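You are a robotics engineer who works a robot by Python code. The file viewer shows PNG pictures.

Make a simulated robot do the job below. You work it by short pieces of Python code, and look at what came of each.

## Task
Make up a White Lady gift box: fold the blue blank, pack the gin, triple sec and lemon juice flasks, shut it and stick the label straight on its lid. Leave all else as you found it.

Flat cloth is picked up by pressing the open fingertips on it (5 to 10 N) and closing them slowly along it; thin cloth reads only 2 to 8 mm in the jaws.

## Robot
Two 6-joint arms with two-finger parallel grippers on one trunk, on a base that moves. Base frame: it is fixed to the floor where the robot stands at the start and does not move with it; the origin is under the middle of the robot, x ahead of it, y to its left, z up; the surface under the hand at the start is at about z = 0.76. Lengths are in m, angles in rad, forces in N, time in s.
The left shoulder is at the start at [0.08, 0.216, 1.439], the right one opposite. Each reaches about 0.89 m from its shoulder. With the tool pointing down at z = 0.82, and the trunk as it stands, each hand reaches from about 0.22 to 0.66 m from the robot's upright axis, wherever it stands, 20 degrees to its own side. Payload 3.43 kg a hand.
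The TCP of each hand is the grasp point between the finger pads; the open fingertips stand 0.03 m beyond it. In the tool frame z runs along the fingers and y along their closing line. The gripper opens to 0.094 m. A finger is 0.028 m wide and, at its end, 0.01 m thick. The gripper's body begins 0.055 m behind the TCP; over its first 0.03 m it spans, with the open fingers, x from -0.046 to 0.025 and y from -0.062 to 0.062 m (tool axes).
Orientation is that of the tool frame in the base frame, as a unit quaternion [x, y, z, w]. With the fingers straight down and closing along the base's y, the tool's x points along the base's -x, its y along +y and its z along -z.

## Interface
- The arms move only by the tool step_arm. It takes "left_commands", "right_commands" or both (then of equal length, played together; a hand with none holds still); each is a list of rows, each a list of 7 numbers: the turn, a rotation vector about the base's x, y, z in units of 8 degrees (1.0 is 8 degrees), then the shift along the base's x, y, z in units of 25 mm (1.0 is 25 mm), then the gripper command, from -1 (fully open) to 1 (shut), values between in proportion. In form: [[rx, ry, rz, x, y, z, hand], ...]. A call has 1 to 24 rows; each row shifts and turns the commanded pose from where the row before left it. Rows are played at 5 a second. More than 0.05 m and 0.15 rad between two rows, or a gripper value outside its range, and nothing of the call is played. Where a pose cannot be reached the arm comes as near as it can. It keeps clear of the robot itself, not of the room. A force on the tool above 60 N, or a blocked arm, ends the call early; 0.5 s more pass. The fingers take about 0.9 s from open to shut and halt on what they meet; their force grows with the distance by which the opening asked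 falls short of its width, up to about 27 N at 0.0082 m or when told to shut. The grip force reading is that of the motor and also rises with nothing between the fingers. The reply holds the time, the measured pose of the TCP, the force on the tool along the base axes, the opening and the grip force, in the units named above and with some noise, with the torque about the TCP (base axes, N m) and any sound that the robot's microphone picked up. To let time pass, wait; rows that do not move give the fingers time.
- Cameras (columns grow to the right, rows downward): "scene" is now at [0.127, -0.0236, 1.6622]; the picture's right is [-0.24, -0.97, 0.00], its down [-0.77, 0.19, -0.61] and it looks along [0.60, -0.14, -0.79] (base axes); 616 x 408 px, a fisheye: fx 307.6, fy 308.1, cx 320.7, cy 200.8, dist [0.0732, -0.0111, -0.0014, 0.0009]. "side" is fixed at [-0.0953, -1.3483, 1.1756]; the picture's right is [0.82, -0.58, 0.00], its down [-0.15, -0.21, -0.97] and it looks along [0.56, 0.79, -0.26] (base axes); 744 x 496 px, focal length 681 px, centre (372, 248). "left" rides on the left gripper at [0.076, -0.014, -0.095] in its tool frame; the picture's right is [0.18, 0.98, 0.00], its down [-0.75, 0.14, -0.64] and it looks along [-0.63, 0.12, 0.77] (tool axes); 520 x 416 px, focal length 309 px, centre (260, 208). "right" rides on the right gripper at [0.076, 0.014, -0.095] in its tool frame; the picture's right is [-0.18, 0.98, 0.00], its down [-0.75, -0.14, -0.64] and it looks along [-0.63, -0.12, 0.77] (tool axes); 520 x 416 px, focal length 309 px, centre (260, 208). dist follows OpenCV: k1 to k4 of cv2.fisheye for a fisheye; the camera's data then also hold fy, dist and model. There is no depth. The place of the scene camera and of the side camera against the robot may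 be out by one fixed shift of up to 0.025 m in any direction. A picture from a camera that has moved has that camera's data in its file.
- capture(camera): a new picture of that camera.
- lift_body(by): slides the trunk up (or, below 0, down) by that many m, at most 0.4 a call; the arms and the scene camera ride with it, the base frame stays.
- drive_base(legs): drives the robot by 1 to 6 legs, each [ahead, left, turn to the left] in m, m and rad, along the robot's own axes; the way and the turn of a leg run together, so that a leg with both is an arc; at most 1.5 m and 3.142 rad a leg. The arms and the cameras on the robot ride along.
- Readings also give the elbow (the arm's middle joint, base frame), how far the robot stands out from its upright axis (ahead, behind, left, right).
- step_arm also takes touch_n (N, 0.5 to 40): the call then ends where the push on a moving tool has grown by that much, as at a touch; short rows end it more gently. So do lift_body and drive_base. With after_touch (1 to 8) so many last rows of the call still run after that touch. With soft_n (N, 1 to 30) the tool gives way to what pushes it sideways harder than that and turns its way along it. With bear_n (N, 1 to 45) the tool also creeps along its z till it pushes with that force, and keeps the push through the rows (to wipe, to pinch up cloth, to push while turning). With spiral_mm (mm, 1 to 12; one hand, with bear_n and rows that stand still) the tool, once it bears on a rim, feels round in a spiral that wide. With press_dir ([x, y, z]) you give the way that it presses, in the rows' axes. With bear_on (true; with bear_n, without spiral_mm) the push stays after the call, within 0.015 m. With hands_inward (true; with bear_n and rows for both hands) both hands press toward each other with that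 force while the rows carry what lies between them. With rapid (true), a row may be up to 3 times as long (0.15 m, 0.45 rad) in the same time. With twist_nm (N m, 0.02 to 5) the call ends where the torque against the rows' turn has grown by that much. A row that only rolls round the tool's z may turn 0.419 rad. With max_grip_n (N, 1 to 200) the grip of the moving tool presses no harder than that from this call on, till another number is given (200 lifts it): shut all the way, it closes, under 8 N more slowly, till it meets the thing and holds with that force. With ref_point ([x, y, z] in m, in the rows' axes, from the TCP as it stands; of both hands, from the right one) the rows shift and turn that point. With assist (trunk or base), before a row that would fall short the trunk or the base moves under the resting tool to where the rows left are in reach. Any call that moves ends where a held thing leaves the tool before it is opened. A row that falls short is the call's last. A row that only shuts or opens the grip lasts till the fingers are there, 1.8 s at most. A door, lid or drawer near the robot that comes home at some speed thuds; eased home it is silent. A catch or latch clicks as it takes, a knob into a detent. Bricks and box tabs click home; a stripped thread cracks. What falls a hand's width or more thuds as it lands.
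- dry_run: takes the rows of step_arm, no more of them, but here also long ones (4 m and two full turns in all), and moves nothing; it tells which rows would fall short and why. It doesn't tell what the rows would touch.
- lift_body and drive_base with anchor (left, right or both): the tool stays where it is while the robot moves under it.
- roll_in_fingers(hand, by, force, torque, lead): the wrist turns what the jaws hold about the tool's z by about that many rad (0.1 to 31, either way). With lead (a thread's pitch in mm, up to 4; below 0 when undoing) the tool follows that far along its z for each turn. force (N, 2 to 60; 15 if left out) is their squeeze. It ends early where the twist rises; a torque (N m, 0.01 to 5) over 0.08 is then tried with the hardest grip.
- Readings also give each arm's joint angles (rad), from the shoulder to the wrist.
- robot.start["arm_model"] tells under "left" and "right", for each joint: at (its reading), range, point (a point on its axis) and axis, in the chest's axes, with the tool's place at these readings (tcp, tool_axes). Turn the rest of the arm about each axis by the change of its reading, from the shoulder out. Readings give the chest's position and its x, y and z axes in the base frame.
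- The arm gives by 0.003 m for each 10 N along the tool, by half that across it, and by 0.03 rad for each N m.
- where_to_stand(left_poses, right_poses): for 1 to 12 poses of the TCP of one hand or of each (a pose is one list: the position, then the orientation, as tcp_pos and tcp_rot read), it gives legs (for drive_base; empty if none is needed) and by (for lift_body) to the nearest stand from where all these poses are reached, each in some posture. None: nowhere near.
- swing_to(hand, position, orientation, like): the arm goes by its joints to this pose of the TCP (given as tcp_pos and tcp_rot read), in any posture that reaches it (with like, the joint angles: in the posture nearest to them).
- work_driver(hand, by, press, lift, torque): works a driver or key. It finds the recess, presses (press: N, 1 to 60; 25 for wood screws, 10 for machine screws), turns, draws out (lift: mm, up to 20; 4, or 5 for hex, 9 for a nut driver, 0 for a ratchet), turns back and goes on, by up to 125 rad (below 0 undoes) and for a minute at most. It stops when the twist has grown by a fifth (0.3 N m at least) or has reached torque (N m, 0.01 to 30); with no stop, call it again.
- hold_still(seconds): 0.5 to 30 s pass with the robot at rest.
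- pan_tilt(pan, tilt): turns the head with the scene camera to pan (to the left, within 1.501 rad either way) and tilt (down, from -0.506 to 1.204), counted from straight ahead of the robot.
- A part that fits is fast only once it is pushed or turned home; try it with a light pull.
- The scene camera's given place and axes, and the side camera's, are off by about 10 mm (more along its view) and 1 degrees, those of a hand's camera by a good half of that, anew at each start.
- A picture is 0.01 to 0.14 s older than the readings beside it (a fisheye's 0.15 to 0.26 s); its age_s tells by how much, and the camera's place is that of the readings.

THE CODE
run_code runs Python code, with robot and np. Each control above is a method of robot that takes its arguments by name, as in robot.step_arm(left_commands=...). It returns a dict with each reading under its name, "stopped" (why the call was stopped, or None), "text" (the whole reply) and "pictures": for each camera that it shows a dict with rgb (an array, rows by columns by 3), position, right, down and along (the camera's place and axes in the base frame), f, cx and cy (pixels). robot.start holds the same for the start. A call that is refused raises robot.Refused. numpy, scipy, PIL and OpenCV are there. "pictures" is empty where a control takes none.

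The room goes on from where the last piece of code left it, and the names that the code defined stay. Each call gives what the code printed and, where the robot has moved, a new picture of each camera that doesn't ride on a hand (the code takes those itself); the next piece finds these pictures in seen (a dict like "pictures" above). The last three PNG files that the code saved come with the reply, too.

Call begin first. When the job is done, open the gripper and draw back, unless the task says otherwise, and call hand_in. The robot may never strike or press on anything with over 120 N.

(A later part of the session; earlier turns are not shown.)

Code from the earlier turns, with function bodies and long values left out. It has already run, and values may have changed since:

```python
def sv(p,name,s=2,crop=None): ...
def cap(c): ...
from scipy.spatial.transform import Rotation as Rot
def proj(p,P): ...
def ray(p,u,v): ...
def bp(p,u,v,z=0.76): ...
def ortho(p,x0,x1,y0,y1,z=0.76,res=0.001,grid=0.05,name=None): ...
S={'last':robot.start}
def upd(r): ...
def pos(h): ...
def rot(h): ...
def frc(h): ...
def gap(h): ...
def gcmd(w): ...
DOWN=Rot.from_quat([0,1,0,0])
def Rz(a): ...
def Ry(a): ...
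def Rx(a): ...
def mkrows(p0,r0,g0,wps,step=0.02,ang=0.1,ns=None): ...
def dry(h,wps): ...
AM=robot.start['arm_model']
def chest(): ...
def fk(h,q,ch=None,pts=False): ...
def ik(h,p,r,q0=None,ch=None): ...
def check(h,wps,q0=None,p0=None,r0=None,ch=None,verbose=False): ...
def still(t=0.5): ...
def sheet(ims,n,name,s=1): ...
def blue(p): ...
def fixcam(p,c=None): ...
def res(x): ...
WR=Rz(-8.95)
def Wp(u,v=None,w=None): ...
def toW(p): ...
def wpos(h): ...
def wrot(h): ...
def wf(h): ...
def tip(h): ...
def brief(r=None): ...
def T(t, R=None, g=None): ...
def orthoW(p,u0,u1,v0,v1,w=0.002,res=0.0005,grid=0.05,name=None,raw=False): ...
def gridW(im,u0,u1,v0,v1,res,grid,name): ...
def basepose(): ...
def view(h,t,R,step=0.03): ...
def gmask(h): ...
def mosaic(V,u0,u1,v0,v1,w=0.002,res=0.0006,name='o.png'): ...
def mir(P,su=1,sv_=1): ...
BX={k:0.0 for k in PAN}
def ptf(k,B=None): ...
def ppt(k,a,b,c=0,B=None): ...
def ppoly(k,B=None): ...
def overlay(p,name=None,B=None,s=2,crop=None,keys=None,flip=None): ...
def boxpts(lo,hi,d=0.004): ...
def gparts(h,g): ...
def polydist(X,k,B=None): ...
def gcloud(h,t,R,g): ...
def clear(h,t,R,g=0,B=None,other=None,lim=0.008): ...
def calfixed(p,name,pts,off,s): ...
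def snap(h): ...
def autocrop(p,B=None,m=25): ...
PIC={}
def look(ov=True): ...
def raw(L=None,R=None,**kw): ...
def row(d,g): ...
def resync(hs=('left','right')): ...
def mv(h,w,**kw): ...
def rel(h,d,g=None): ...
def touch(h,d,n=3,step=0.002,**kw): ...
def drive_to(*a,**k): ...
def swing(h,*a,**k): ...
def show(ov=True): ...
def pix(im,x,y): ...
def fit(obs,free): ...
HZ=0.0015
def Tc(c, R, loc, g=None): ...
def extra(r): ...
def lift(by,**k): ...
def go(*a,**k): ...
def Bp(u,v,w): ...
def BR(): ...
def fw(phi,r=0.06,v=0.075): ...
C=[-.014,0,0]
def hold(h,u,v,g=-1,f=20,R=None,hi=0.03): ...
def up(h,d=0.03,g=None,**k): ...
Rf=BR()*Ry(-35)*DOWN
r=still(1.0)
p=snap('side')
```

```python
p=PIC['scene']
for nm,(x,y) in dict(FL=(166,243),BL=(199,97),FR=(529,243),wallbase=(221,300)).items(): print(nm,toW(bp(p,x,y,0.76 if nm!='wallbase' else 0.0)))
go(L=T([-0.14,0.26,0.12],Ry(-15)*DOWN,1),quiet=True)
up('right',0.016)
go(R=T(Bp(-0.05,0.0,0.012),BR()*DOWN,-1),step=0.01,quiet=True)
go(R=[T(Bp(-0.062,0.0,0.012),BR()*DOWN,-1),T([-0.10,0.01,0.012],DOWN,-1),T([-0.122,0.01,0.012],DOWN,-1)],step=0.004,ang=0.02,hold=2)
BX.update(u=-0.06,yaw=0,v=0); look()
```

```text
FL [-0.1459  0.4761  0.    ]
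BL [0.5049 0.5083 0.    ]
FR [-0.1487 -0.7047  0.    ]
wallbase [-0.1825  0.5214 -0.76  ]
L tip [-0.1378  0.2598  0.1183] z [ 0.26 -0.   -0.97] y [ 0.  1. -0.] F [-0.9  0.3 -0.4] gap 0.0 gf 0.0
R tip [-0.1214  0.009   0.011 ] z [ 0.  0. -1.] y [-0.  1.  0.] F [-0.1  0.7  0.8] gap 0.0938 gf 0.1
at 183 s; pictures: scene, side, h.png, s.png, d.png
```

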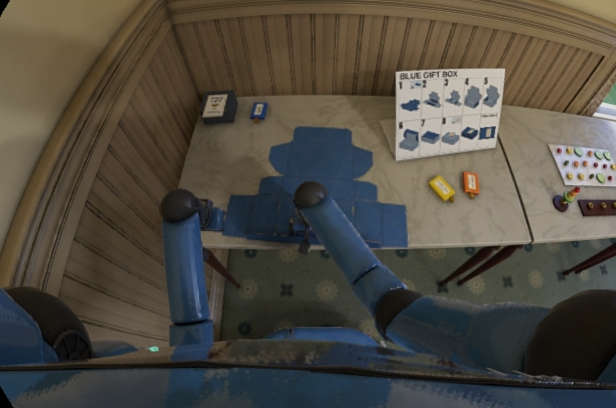

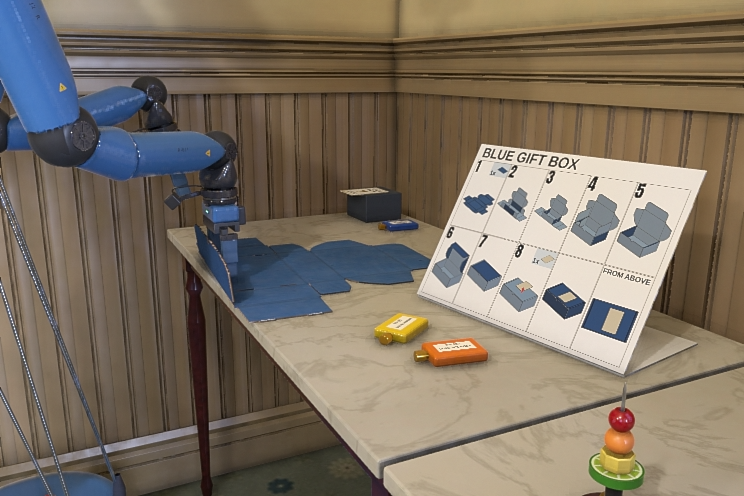

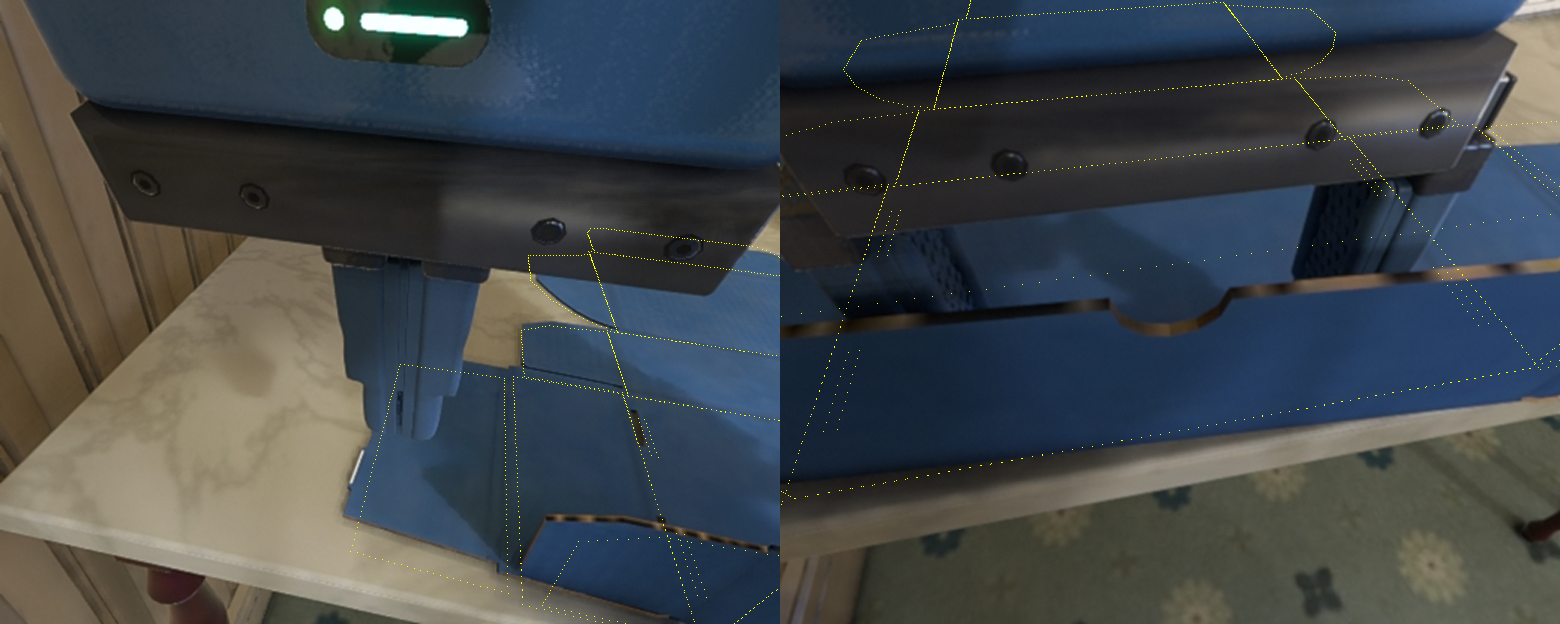

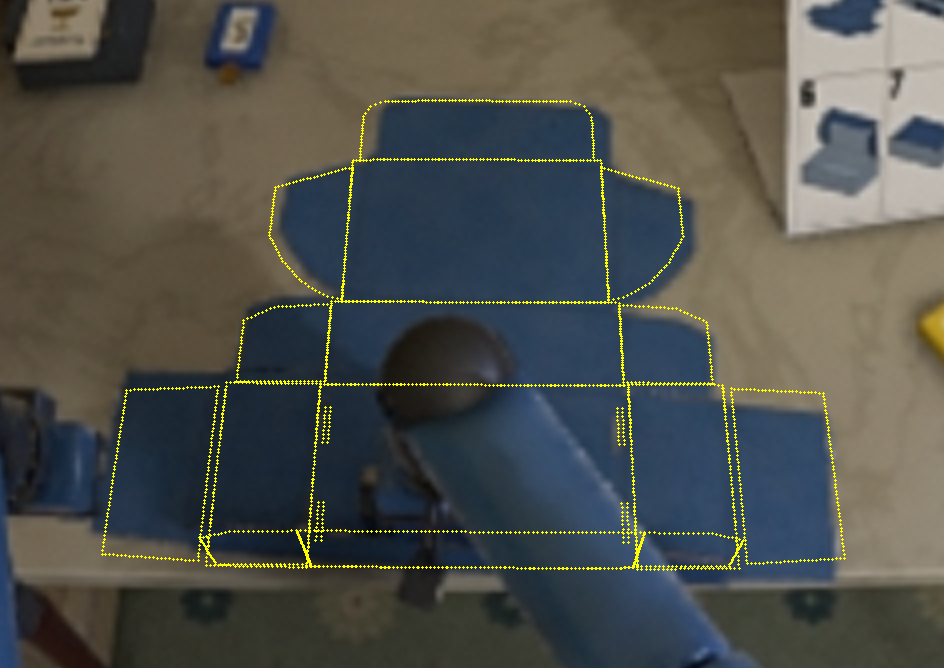

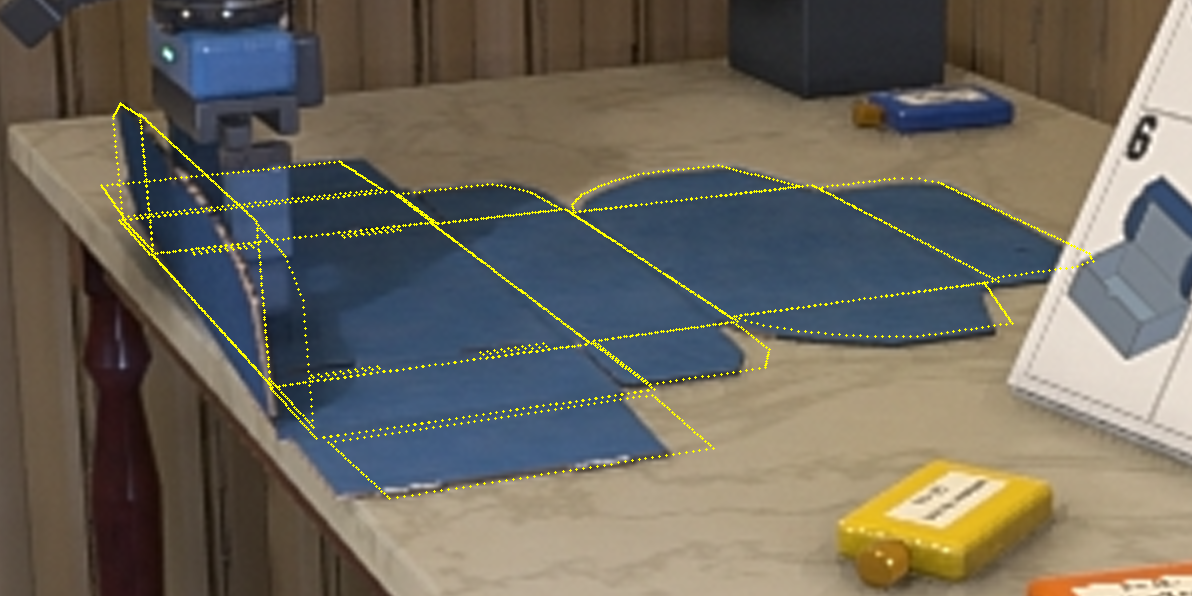

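```python
fit([('inL',-.0705,.28,'h',344,515),('inR',-.0705,-.28,'d',338,496),('inR',.0705,-.28,'d',668,457),('inL',.0705,.28,'s',127,374),('base',.056,.1145,'h',634,410),('front',-.153,0,'h',1171,296),('sL',.0775,.198,'h',509,367),('flR',.274,-.177,'d',996,333),('efL',-.136,.19,'h',546,517)],['u','v','yaw','front'])
go(R=[T([-0.09,0.0,0.015],DOWN,-1),T([-0.08,-0.04,0.13],DOWN,-1)],quiet=True)
drive_to(-0.47,0,0)
r=lift(-0.06,anchor='both'); brief()
```

```text
{'u': np.float64(-0.0607), 'v': np.float64(0.0063), 'yaw': np.float64(-3.555), 'front': np.float64(83.6895)} res mm [2.  0.1 0.9 0.7 1.  1.1 1.8 0.9 0.9]
base [-0.472  0.001  0.126] None
  >> right hand out of reach, approached as far as the arm can: row 1
chest [0.061, -0.0787, 1.3655] None
L tip [-0.0414  0.2605  0.1198] z [ 0.26 -0.   -0.97] y [ 0.  1. -0.] F [ 0.2  0.3 -0.2] gap 0.0 gf 0.0
R tip [ 0.016  -0.0407  0.1315] z [ 0. -0. -1.] y [ 0.  1. -0.] F [-0.2 -0.6 -0.4] gap 0.0938 gf 0.0
at 189 s; pictures: scene, side
```

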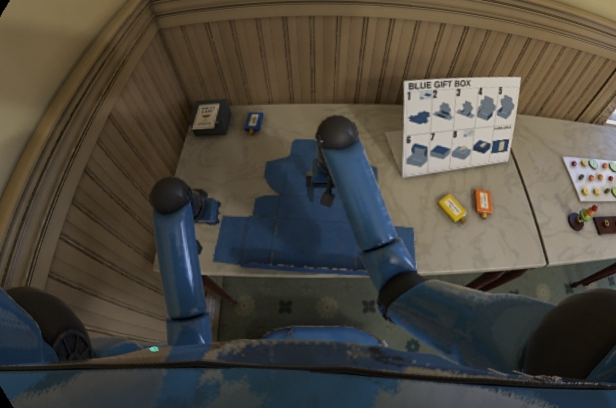

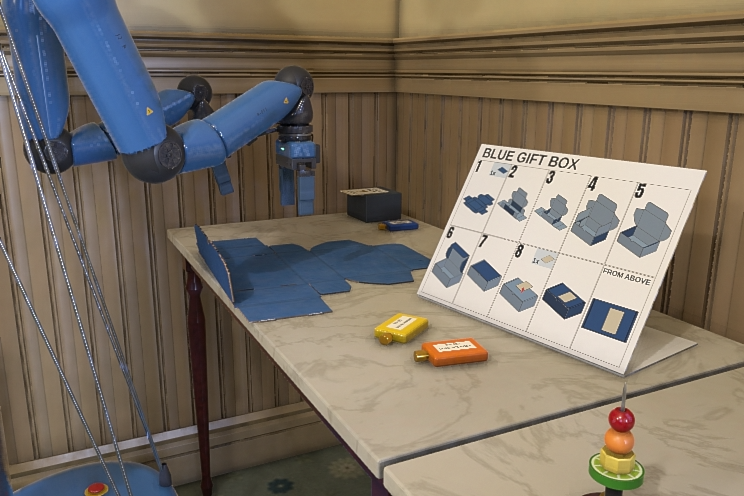

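```python
go(R=T([-0.07,-0.04,0.05],DOWN,-1),L=T([0.05,0.20,0.06],DOWN,gcmd(0.06)),quiet=True)
drive_to(-0.45,0,0)
r=lift(-0.045,anchor='both'); brief()
hold('right',0.0,-0.03,f=15)
Rl=BR()*Rx(-6)*DOWN; print(Rl.apply([0,0,1]),Rl.apply([0,1,0]))
g=0.06; PADO=[0,g/2,0]
go(L=Tc(Bp(0.246,0.188,0.02),Rl,PADO,gcmd(g)),hold=2); print(S['last']['left_joint angles'])
look()
```

```text
base [-0.45  -0.002  0.356] None
chest [0.0812, -0.0841, 1.3193] None
L tip [0.0712 0.2001 0.0591] z [ 0.  0. -1.] y [-0.  1.  0.] F [ 0.1  0.5 -0.5] gap 0.0601 gf 0.2
R tip [-0.0482 -0.0404  0.0496] z [ 0. -0. -1.] y [ 0.  1. -0.] F [0.3 0.7 0. ] gap 0.0938 gf 0.0
hold right [-0.0626 -0.0247  0.003 ] [-2.9 -0.5 11.6]
[-0.0065 -0.1043 -0.9945] [ 0.0617  0.9926 -0.1045]
L tip [0.1948 0.1493 0.0242] z [-0.   -0.1  -0.99] y [ 0.06  0.99 -0.1 ] F [-0.3 -0.1 -1.2] gap 0.0601 gf 0.1
R tip [-0.0626 -0.0247  0.003 ] z [ 0. -0. -1.] y [ 0.06  1.   -0.  ] F [-2.1  0.6 11.9] gap 0.0934 gf 0.1
[-0.082, 0.656, 0.0, 0.909, 0.103, -1.56, 0.014]
at 200 s; pictures: scene, side, h.png, s.png, d.png
```

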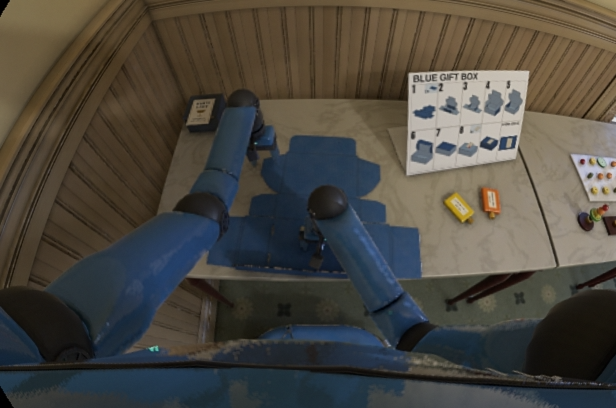

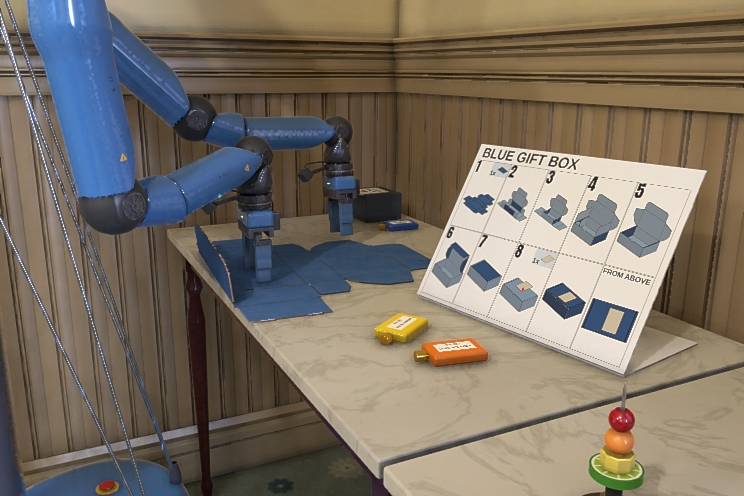

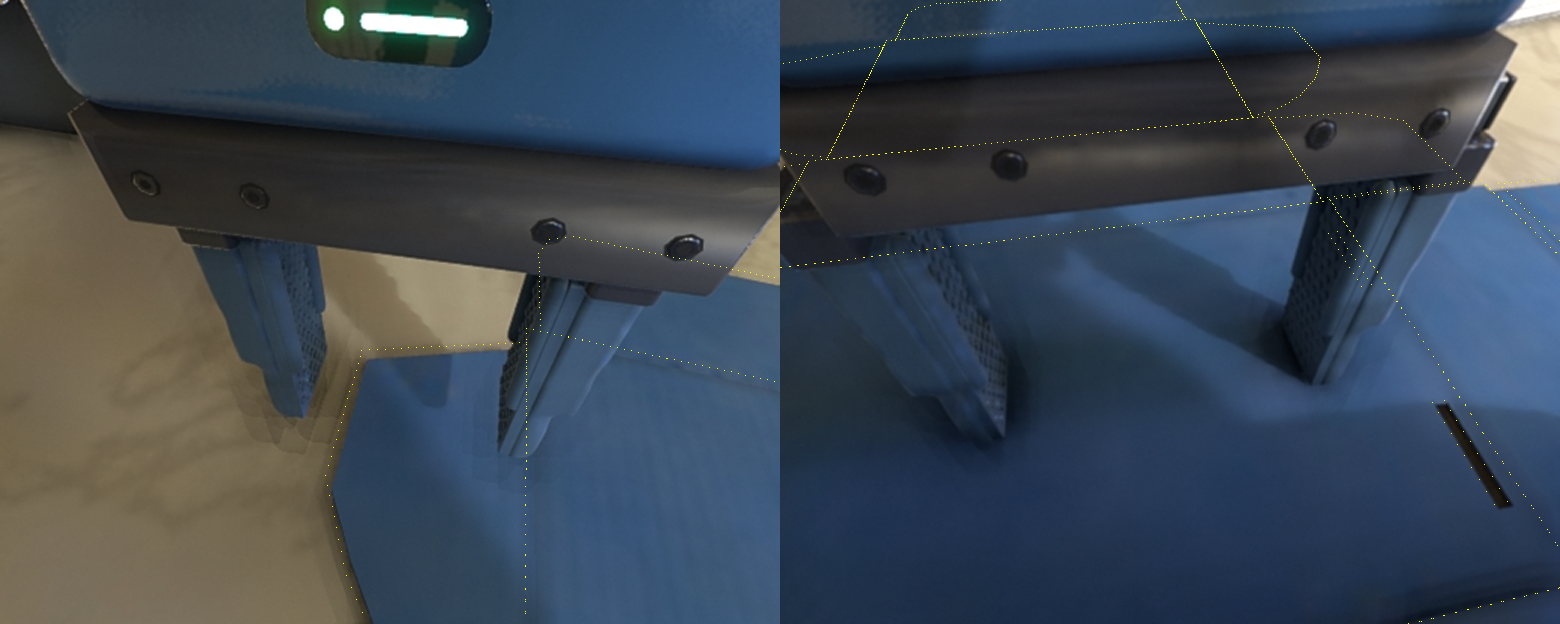

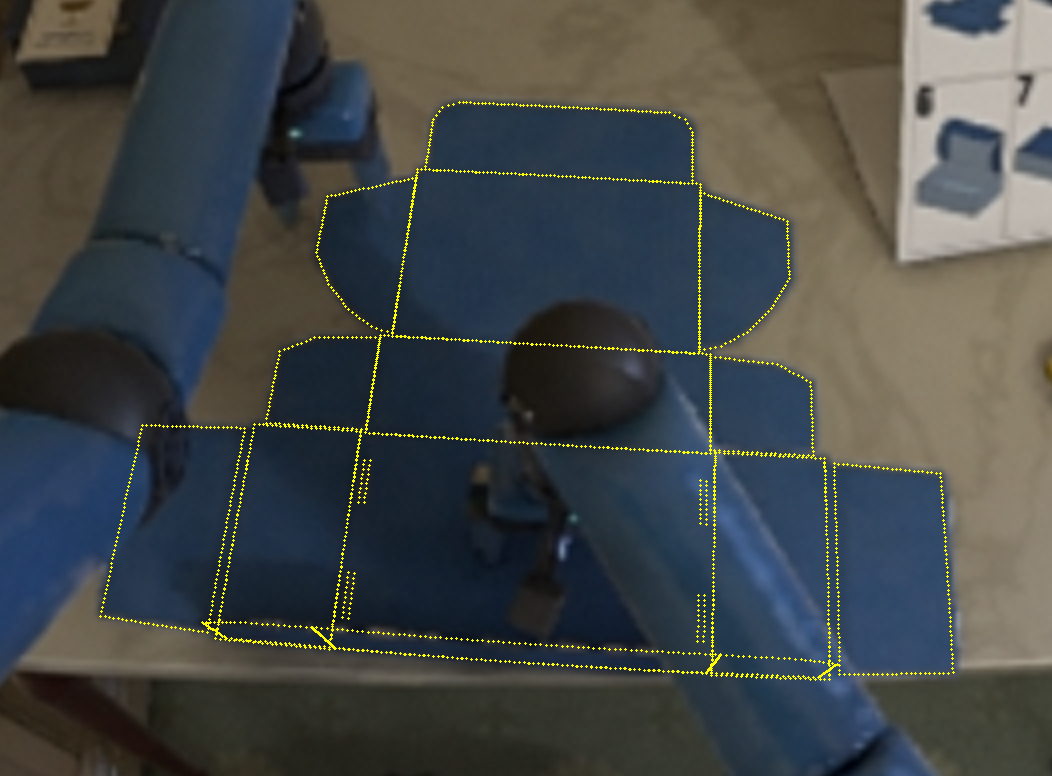

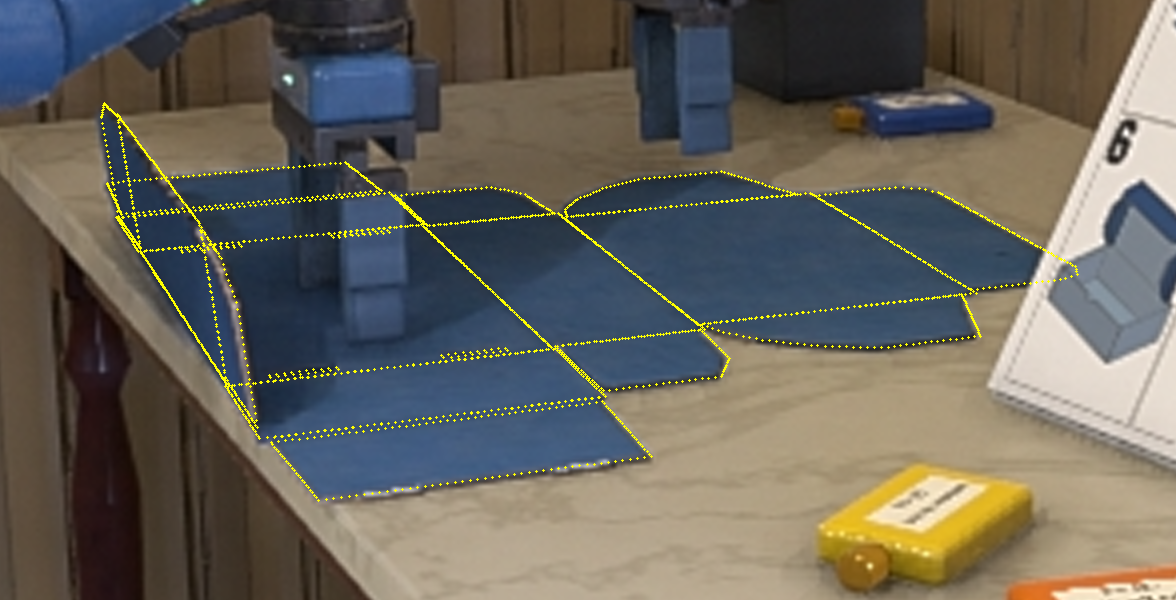

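```python
go(R=rel('right',[0,0,-0.004]),step=0.002,quiet=True)
go(L=Tc(Bp(0.246,0.184,0.008),Rl,PADO,gcmd(g)),quiet=True,step=0.006)
touch('left',[0,0,-0.012],n=2,step=0.0015)
def tpt(h,loc): return tip(h)+wrot(h).apply(loc)
def toB(p): return BR().inv().apply(np.asarray(p)-[BX['u'],BX['v'],0])
def relB(h,d,g=None): return rel(h,BR().apply(d),g)
print(toB(tpt('left',PADO)))
go(L=relB('left',[0,-0.012,0]),step=0.002,hold=4); print(toB(tpt('left',PADO)))
go(L=relB('left',[0,-0.0015,0.015]),step=0.002,hold=4); print(toB(tpt('left',PADO)))
look(False)
```

```text
>> stopped in row 7 (left hand): the force on the tool changed by as much as was asked; the commanded pose now lies on the row's line, as far along as the tool got
left touch: True [0.1958 0.146  0.0045] [-1.3 -0.   2.1]
[0.2473 0.1851 0.0016]
L tip [0.1948 0.1337 0.0041] z [-0.01 -0.1  -0.99] y [ 0.06  0.99 -0.1 ] F [-1.4  2.9  2.8] gap 0.0605 gf 1.5
R tip [-0.0618 -0.0234  0.0042] z [-0. -0. -1.] y [ 0.06  1.   -0.  ] F [ 0.7 -1.1  2.7] gap 0.0935 gf 0.1
[0.2471 0.1728 0.001 ]
L tip [0.194  0.1306 0.0181] z [-0.01 -0.1  -0.99] y [ 0.06  0.99 -0.1 ] F [ 0.9 -0.1  0.2] gap 0.0599 gf 0.2
R tip [-0.0617 -0.0234  0.0042] z [-0. -0. -1.] y [ 0.06  1.   -0.  ] F [ 0.3 -1.   2.8] gap 0.0935 gf 0.1
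[0.2464 0.1696 0.015 ]
at 209 s; pictures: scene, side, h.png, s.png, d.png
```

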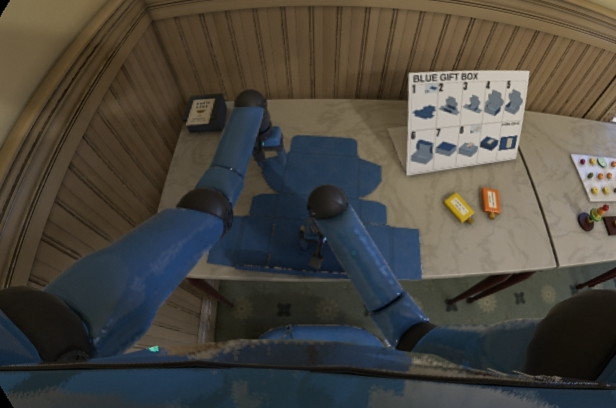

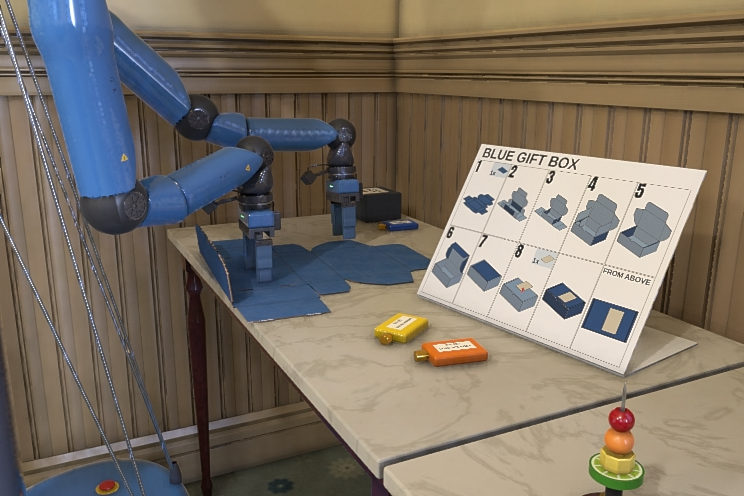

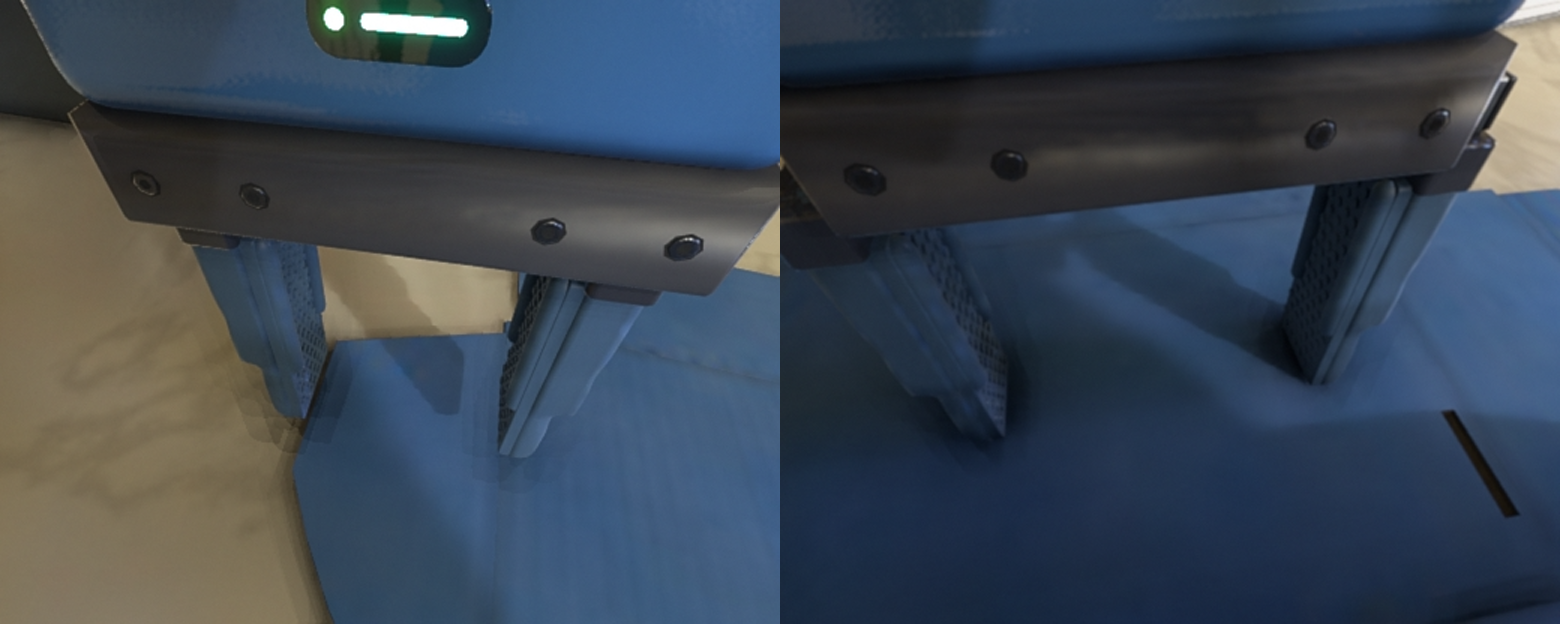

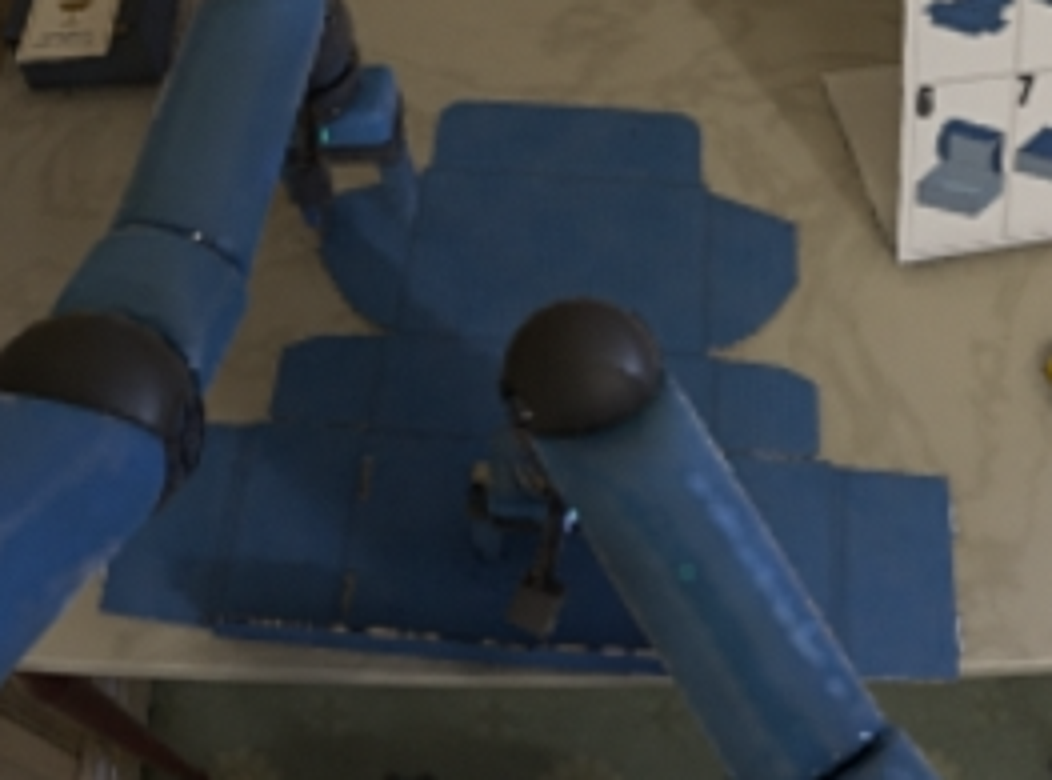

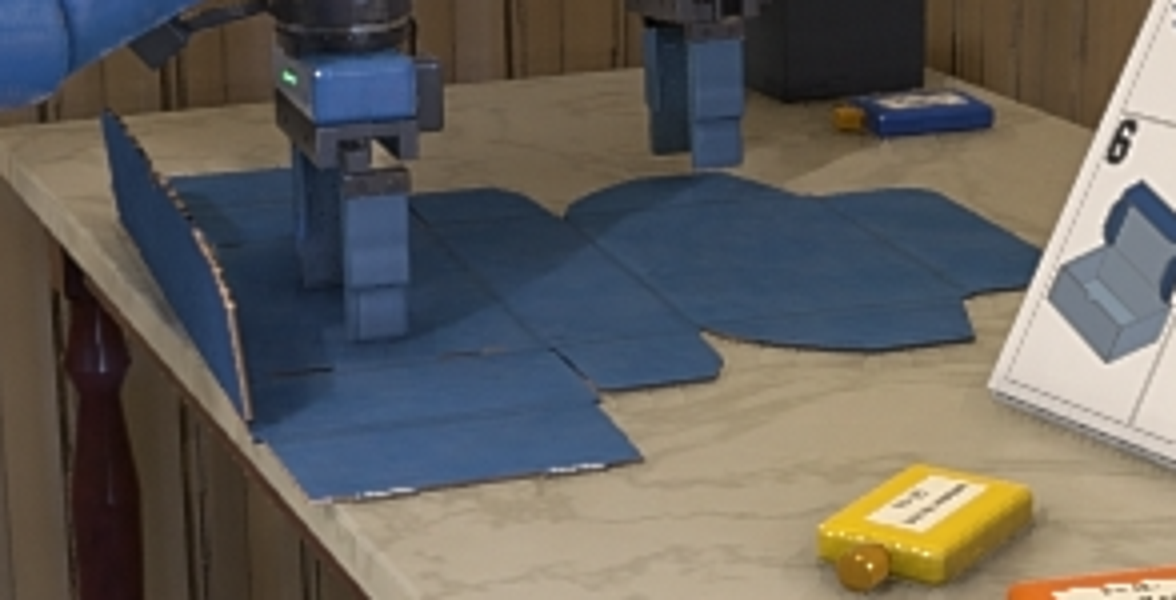

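```python
_go3=go
def go(*a,**k):
    try: r=_go3(*a,**k)
    except RuntimeError as e:
        if 'early' in str(e): resync()
        raise
    if r['bad']: resync()
    return r
resync('right')
fit([('flL',.274,.177,'h',335,341),('flL',.222,.177,'h',295,462),('base',-.025,-.1145,'h',1449,411),('base',-.056,-.1145,'h',1512,516),('inR',-.0705,-.28,'d',312,499),('inR',.0705,-.28,'d',641,461)],['u','v','yaw'])
Rl=BR()*Rx(-6)*DOWN
go(L=Tc(Bp(0.246,0.183,0.012),Rl,PADO,gcmd(g)),quiet=True,step=0.006)
go(L=Tc(Bp(0.246,0.183,0.0005),Rl,PADO,gcmd(g)),step=0.002,hold=3)
def press(h,f):
    for i in range(3):
        e=f-wf(h)[2]
        if abs(e)<0.2*f: break
        mv(h,rel(h,[0,0,-np.clip(e*0.00036,-0.008,0.008)]),step=0.003,hold=3,quiet=True)
    print('press',h,tip(h),wf(h).round(1))
press('right',25)
for i in range(6):
    go(L=relB('left',[0,-0.002,0]),step=0.002,hold=4,quiet=True); print(toB(tpt('left',PADO)),wf('left').round(1),S['last']['left_finger_force'],S['last']['right_ft_torque'])
    if wf('left')[1]>3.5 and toB(tpt('left',PADO))[1]<0.177: break
```

```text
{'u': np.float64(-0.0625), 'v': np.float64(0.0037), 'yaw': np.float64(-4.1875)} res mm [1.3 1.1 0.2 0.3 1.  0.4]
L tip [0.1923 0.1391 0.0051] z [-0.01 -0.11 -0.99] y [ 0.08  0.99 -0.11] F [-1.   0.6  3. ] gap 0.06 gf 0.0
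R tip [-0.0617 -0.0234  0.0042] z [-0. -0. -1.] y [ 0.06  1.   -0.  ] F [0.8 0.4 2.8] gap 0.0935 gf 0.1
press right [-0.0617 -0.0234  0.004 ] [-0.1 -1.4 20.3]
[0.2442 0.1819 0.0007] [-0.1  1.5  0.5] 0.8 [-0.02, 0.07, -0.04]
[0.2447 0.1793 0.0011] [-0.9  0.8  1.8] 0.3 [-0.02, 0.1, -0.06]
[0.245  0.1764 0.0009] [0.5 0.8 1. ] 0.0 [-0.06, 0.1, -0.04]
[0.2456 0.1767 0.0012] [-0.8  3.4  1. ] 1.4 [-0.02, 0.11, -0.04]
[0.2456 0.1764 0.0011] [-0.4  4.9  2.7] 2.7 [-0.02, 0.07, -0.02]
at 219 s; pictures: scene, side
```

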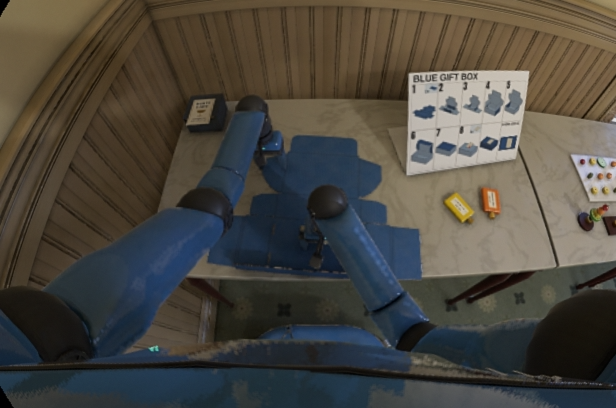

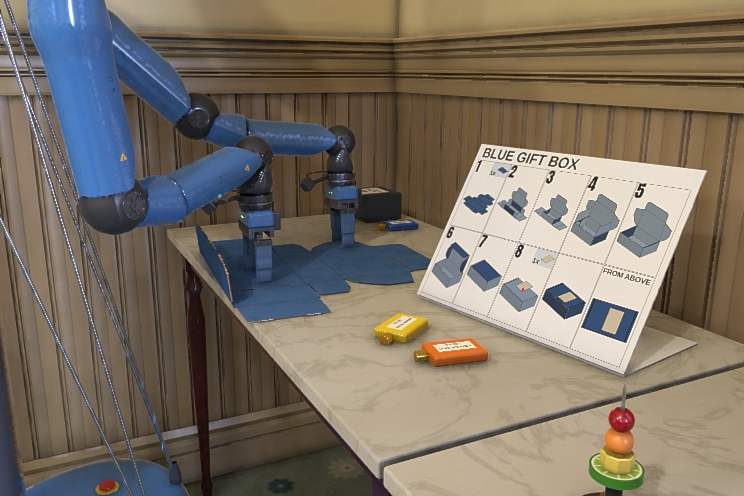

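```python
go(L=[relB('left',[0,-0.0005,0.007]),relB('left',[0,-0.002,0.016])],step=0.002,hold=4); print(toB(tpt('left',PADO)))
look(False)
```

```text
L tip [0.1915 0.1263 0.019 ] z [-0.01 -0.11 -0.99] y [ 0.08  0.99 -0.11] F [ 1.  -0.3  0.6] gap 0.0601 gf 0.0
R tip [-0.0616 -0.0235  0.004 ] z [ 0.  0. -1.] y [0.06 1.   0.  ] F [ 0.2 -0.3 20. ] gap 0.0934 gf 0.1
[0.2445 0.1706 0.0158]
at 222 s; pictures: scene, side, h.png, s.png, d.png
```

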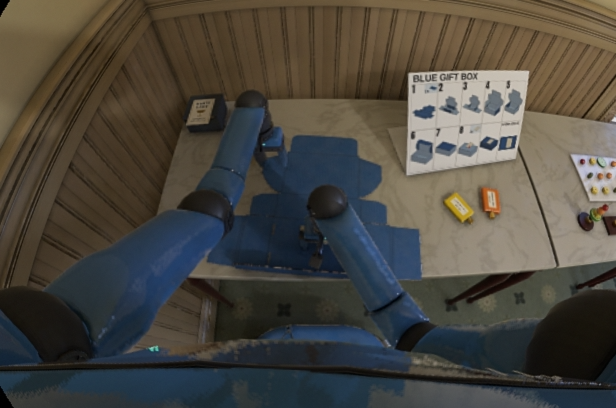

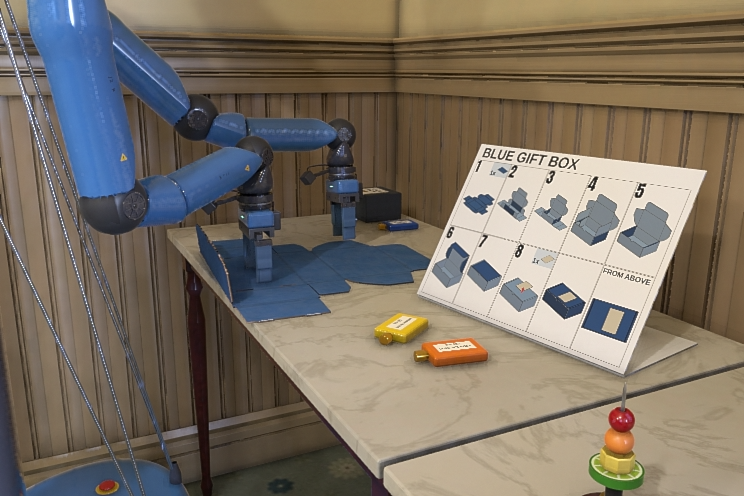

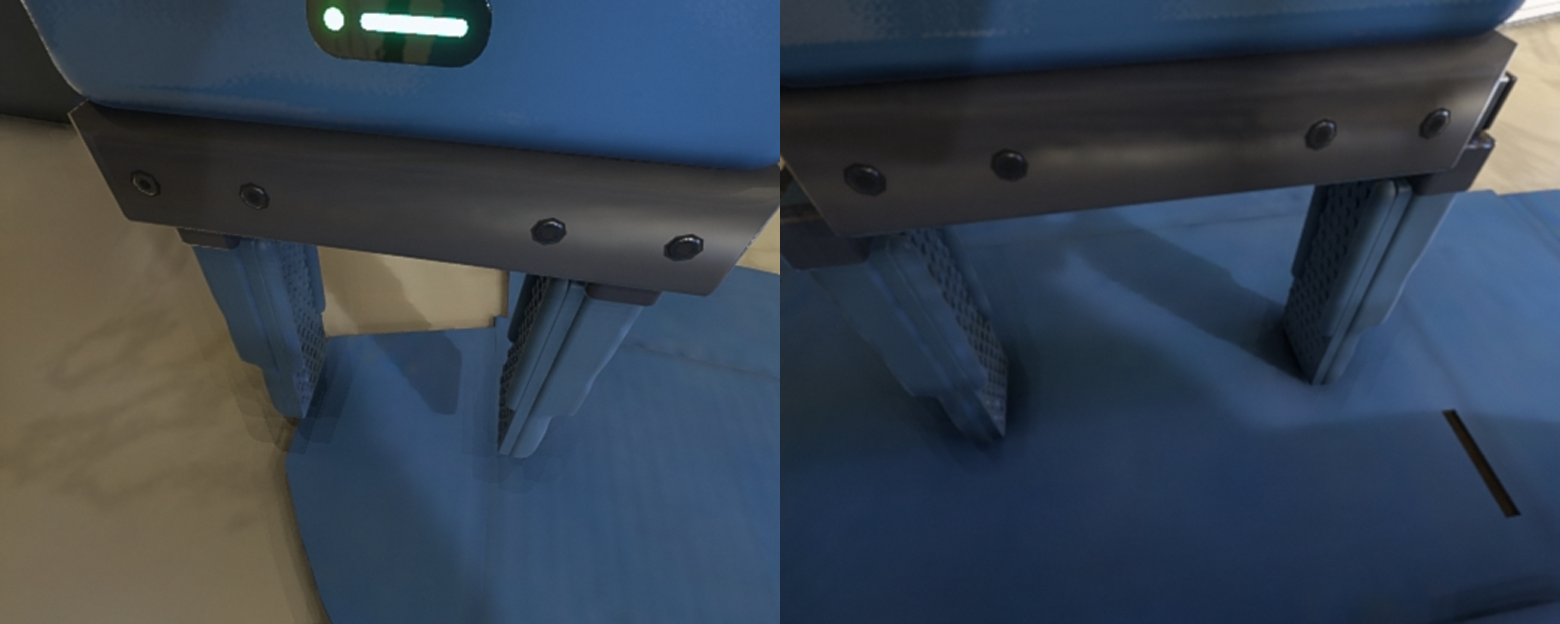

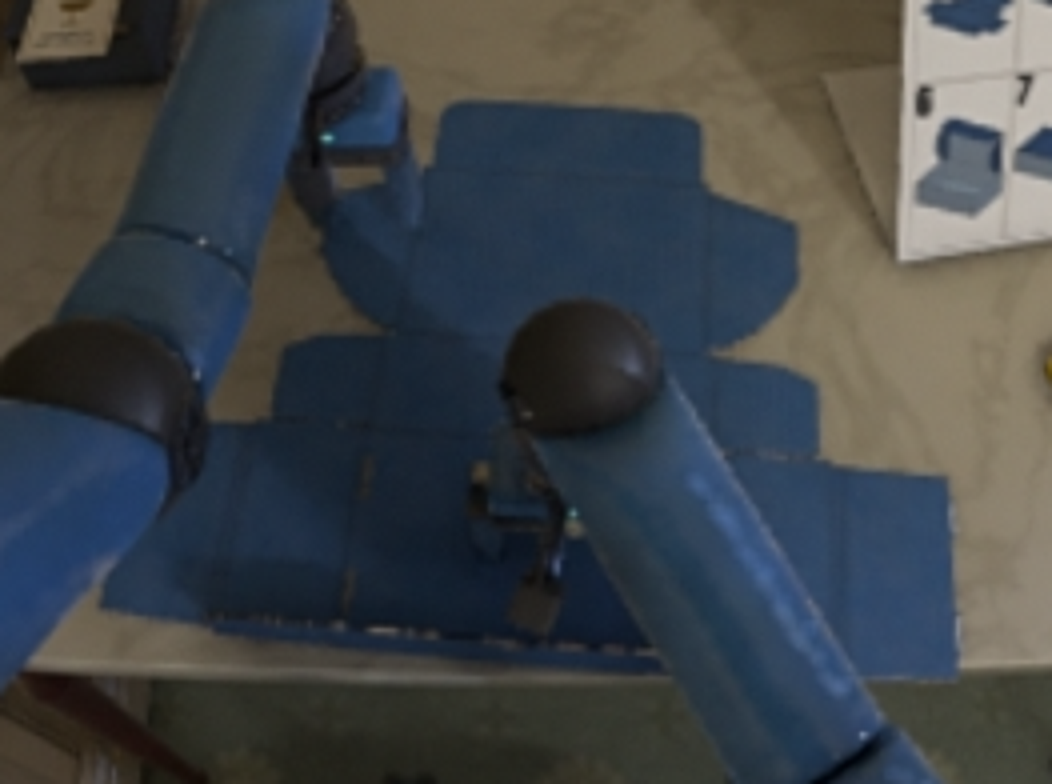

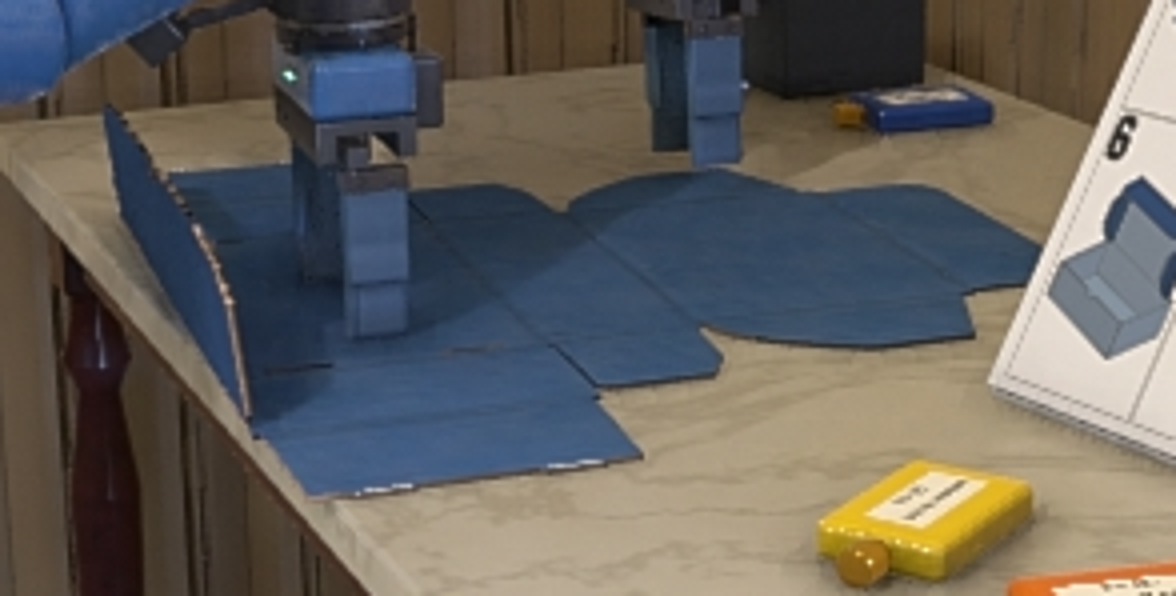

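```python
def Rxz(x,z):
    z=np.asarray(z,float); z/=np.linalg.norm(z); x=np.asarray(x,float); x=x-z*(x@z); x/=np.linalg.norm(x)
    return Rot.from_matrix(np.array([x,np.cross(z,x),z]).T)
def backpose(th,g,r=0.06,vt=0.108,beta=18,B=None,dn=0):
    # lower pad on the back wall's outer face; g is the opening
    B=B or BX; a=np.radians(th); b=np.radians(beta); er=np.array([np.cos(a),0,np.sin(a)]); n=np.array([-np.sin(a),0,np.cos(a)]); y=np.array([0,1.,0])
    R=Rxz(er*np.cos(b)-y*np.sin(b),-y*np.cos(b)-er*np.sin(b))
    t=np.array([0.0765,vt,HZ])+r*er+n*(g/2-0.0015+dn)
    Y=Rz(B['yaw']); return Y.apply(t)+[B['u'],B['v'],0],Y*R
def chest_at(u,v=0,z=1.32,hd=0):
    c=Wp(u,v,0); c[2]=z; return c,(WR*Rz(hd)).as_matrix()
def allik(h,t,R,ch=None,n=30):
    p,r,_=T(t,R); rg=np.array(AM[h]['range']); out=[]; rs=np.random.RandomState(0)
    for i in range(n):
        q0=rs.uniform(rg[:,0],rg[:,1]); q0[:4]=[0,0.3,0,1.2]; q,e=ik(h,p,r,q0,ch)
        if e<1e-3 and not any(np.abs(q-o).max()<0.05 for o in out): out.append(q)
    return out
B2=dict(BX,u=-0.11,v=0,yaw=0)
ch=chest_at(-0.50)
for th,g_ in((10,0.094),(40,0.094),(75,0.094),(75,0.003),(100,.003),(128,.003)):
    t,R=backpose(th,g_,B=B2); print(th,t,[q.round(2) for q in allik('left',t,R,ch,10)],clear('left',t,R,g_,dict(B2,back=th),lim=0.012))
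```

```text
10 [0.0177 0.108  0.0567] [] ['f--back 2', 'f--lid 3', 'f--ebL 2', 'f--flL 4', 'f--table -5', 'body-ebL 8', 'body-table -4']
40 [-0.0168  0.108   0.0749] [array([ 0.25,  0.41,  0.  ,  0.89, -1.92,  1.97, -1.07]), array([ 0.25,  0.41,  0.  ,  0.89,  1.22, -1.97,  2.08])] ['f--back 1', 'f--lid 3', 'f--ebL 1', 'f--flL 4', 'body-ebL 8']
75 [-0.0619  0.108   0.0712] [array([ 0.3 ,  0.12,  0.  ,  1.36, -1.93,  1.91, -1.5 ]), array([ 0.3 ,  0.12,  0.  ,  1.36,  1.22, -1.91,  1.64])] ['f--back 2', 'f--lid 3', 'f--ebL 2', 'f--flL 4', 'body-ebL 8']
75 [-0.018   0.108   0.0595] [array([ 0.27,  0.26,  0.  ,  1.14, -1.94,  1.85, -1.57]), array([ 0.27,  0.26,  0.  ,  1.14,  1.2 , -1.85,  1.57])] ['f+-back 1', 'f+-lid 3', 'f+-ebL 1', 'f+-flL 4', 'f--back 1', 'f--lid 3', 'f--ebL 1', 'f--flL 4', 'body-ebL 7', 'cam-flL 6']
100 [-0.0439  0.108   0.0606] [array([ 0.31,  0.09,  0.  ,  1.37, -1.91,  1.78, -1.94]), array([ 0.31,  0.09,  0.  ,  1.37,  1.23, -1.78,  1.21])] ['f+-back 1', 'f+-lid 3', 'f+-ebL 1', 'f+-flL 4', 'f--back 1', 'f--lid 3', 'f--ebL 1', 'f--flL 4', 'body-ebL 7', 'cam-flL 6']
128 [-0.0704  0.108   0.0488] [array([ 0.36, -0.05,  0.  ,  1.45, -1.84,  1.69, -2.47]), array([ 0.36, -0.05,  0.  ,  1.45,  1.3 , -1.69,  0.68])] ['f+-back 1', 'f+-lid 3', 'f+-ebL 1', 'f+-flL 4', 'f--back 1', 'f--lid 3', 'f--ebL 1', 'f--flL 4', 'body-ebL 7', 'body-sL 9', 'body-spL 9', 'body-inL 10', 'body-table 10', 'cam-flL 6']
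at 222 s; pictures: none, as the robot has not moved
```

```python
go(L=T([0.12,0.27,0.10],DOWN,-1),R=rel('right',[0.035,0,0.03]),quiet=True)
drive_to(-0.50,0,0); brief()
go(R=T([-0.11,0.04,0.012],DOWN,-1),step=0.01,quiet=True)
go(R=T([-0.172,0.04,0.012],DOWN,-1),step=0.004,hold=2)
BX.update(u=-0.11,yaw=0,v=0.005); look()
```

```text
base [-0.499  0.002  0.241] None
L tip [0.0686 0.2718 0.1002] z [ 0. -0. -1.] y [-0.  1. -0.] F [-0.3  0.6 -0.4] gap 0.0941 gf 0.0
R tip [-0.0776 -0.0218  0.0235] z [ 0. -0. -1.] y [ 0.06  1.   -0.  ] F [ 0.  -0.1 -0.3] gap 0.0937 gf 0.1
L tip [0.071  0.2708 0.099 ] z [ 0. -0. -1.] y [-0.  1. -0.] F [ 0.3 -0.2 -0.2] gap 0.0941 gf 0.0
R tip [-0.1686  0.0404  0.0121] z [ 0.  0. -1.] y [0. 1. 0.] F [ 0.2 -0.7 -1.3] gap 0.0937 gf 0.0
at 232 s; pictures: scene, side, h.png, s.png, d.png
```

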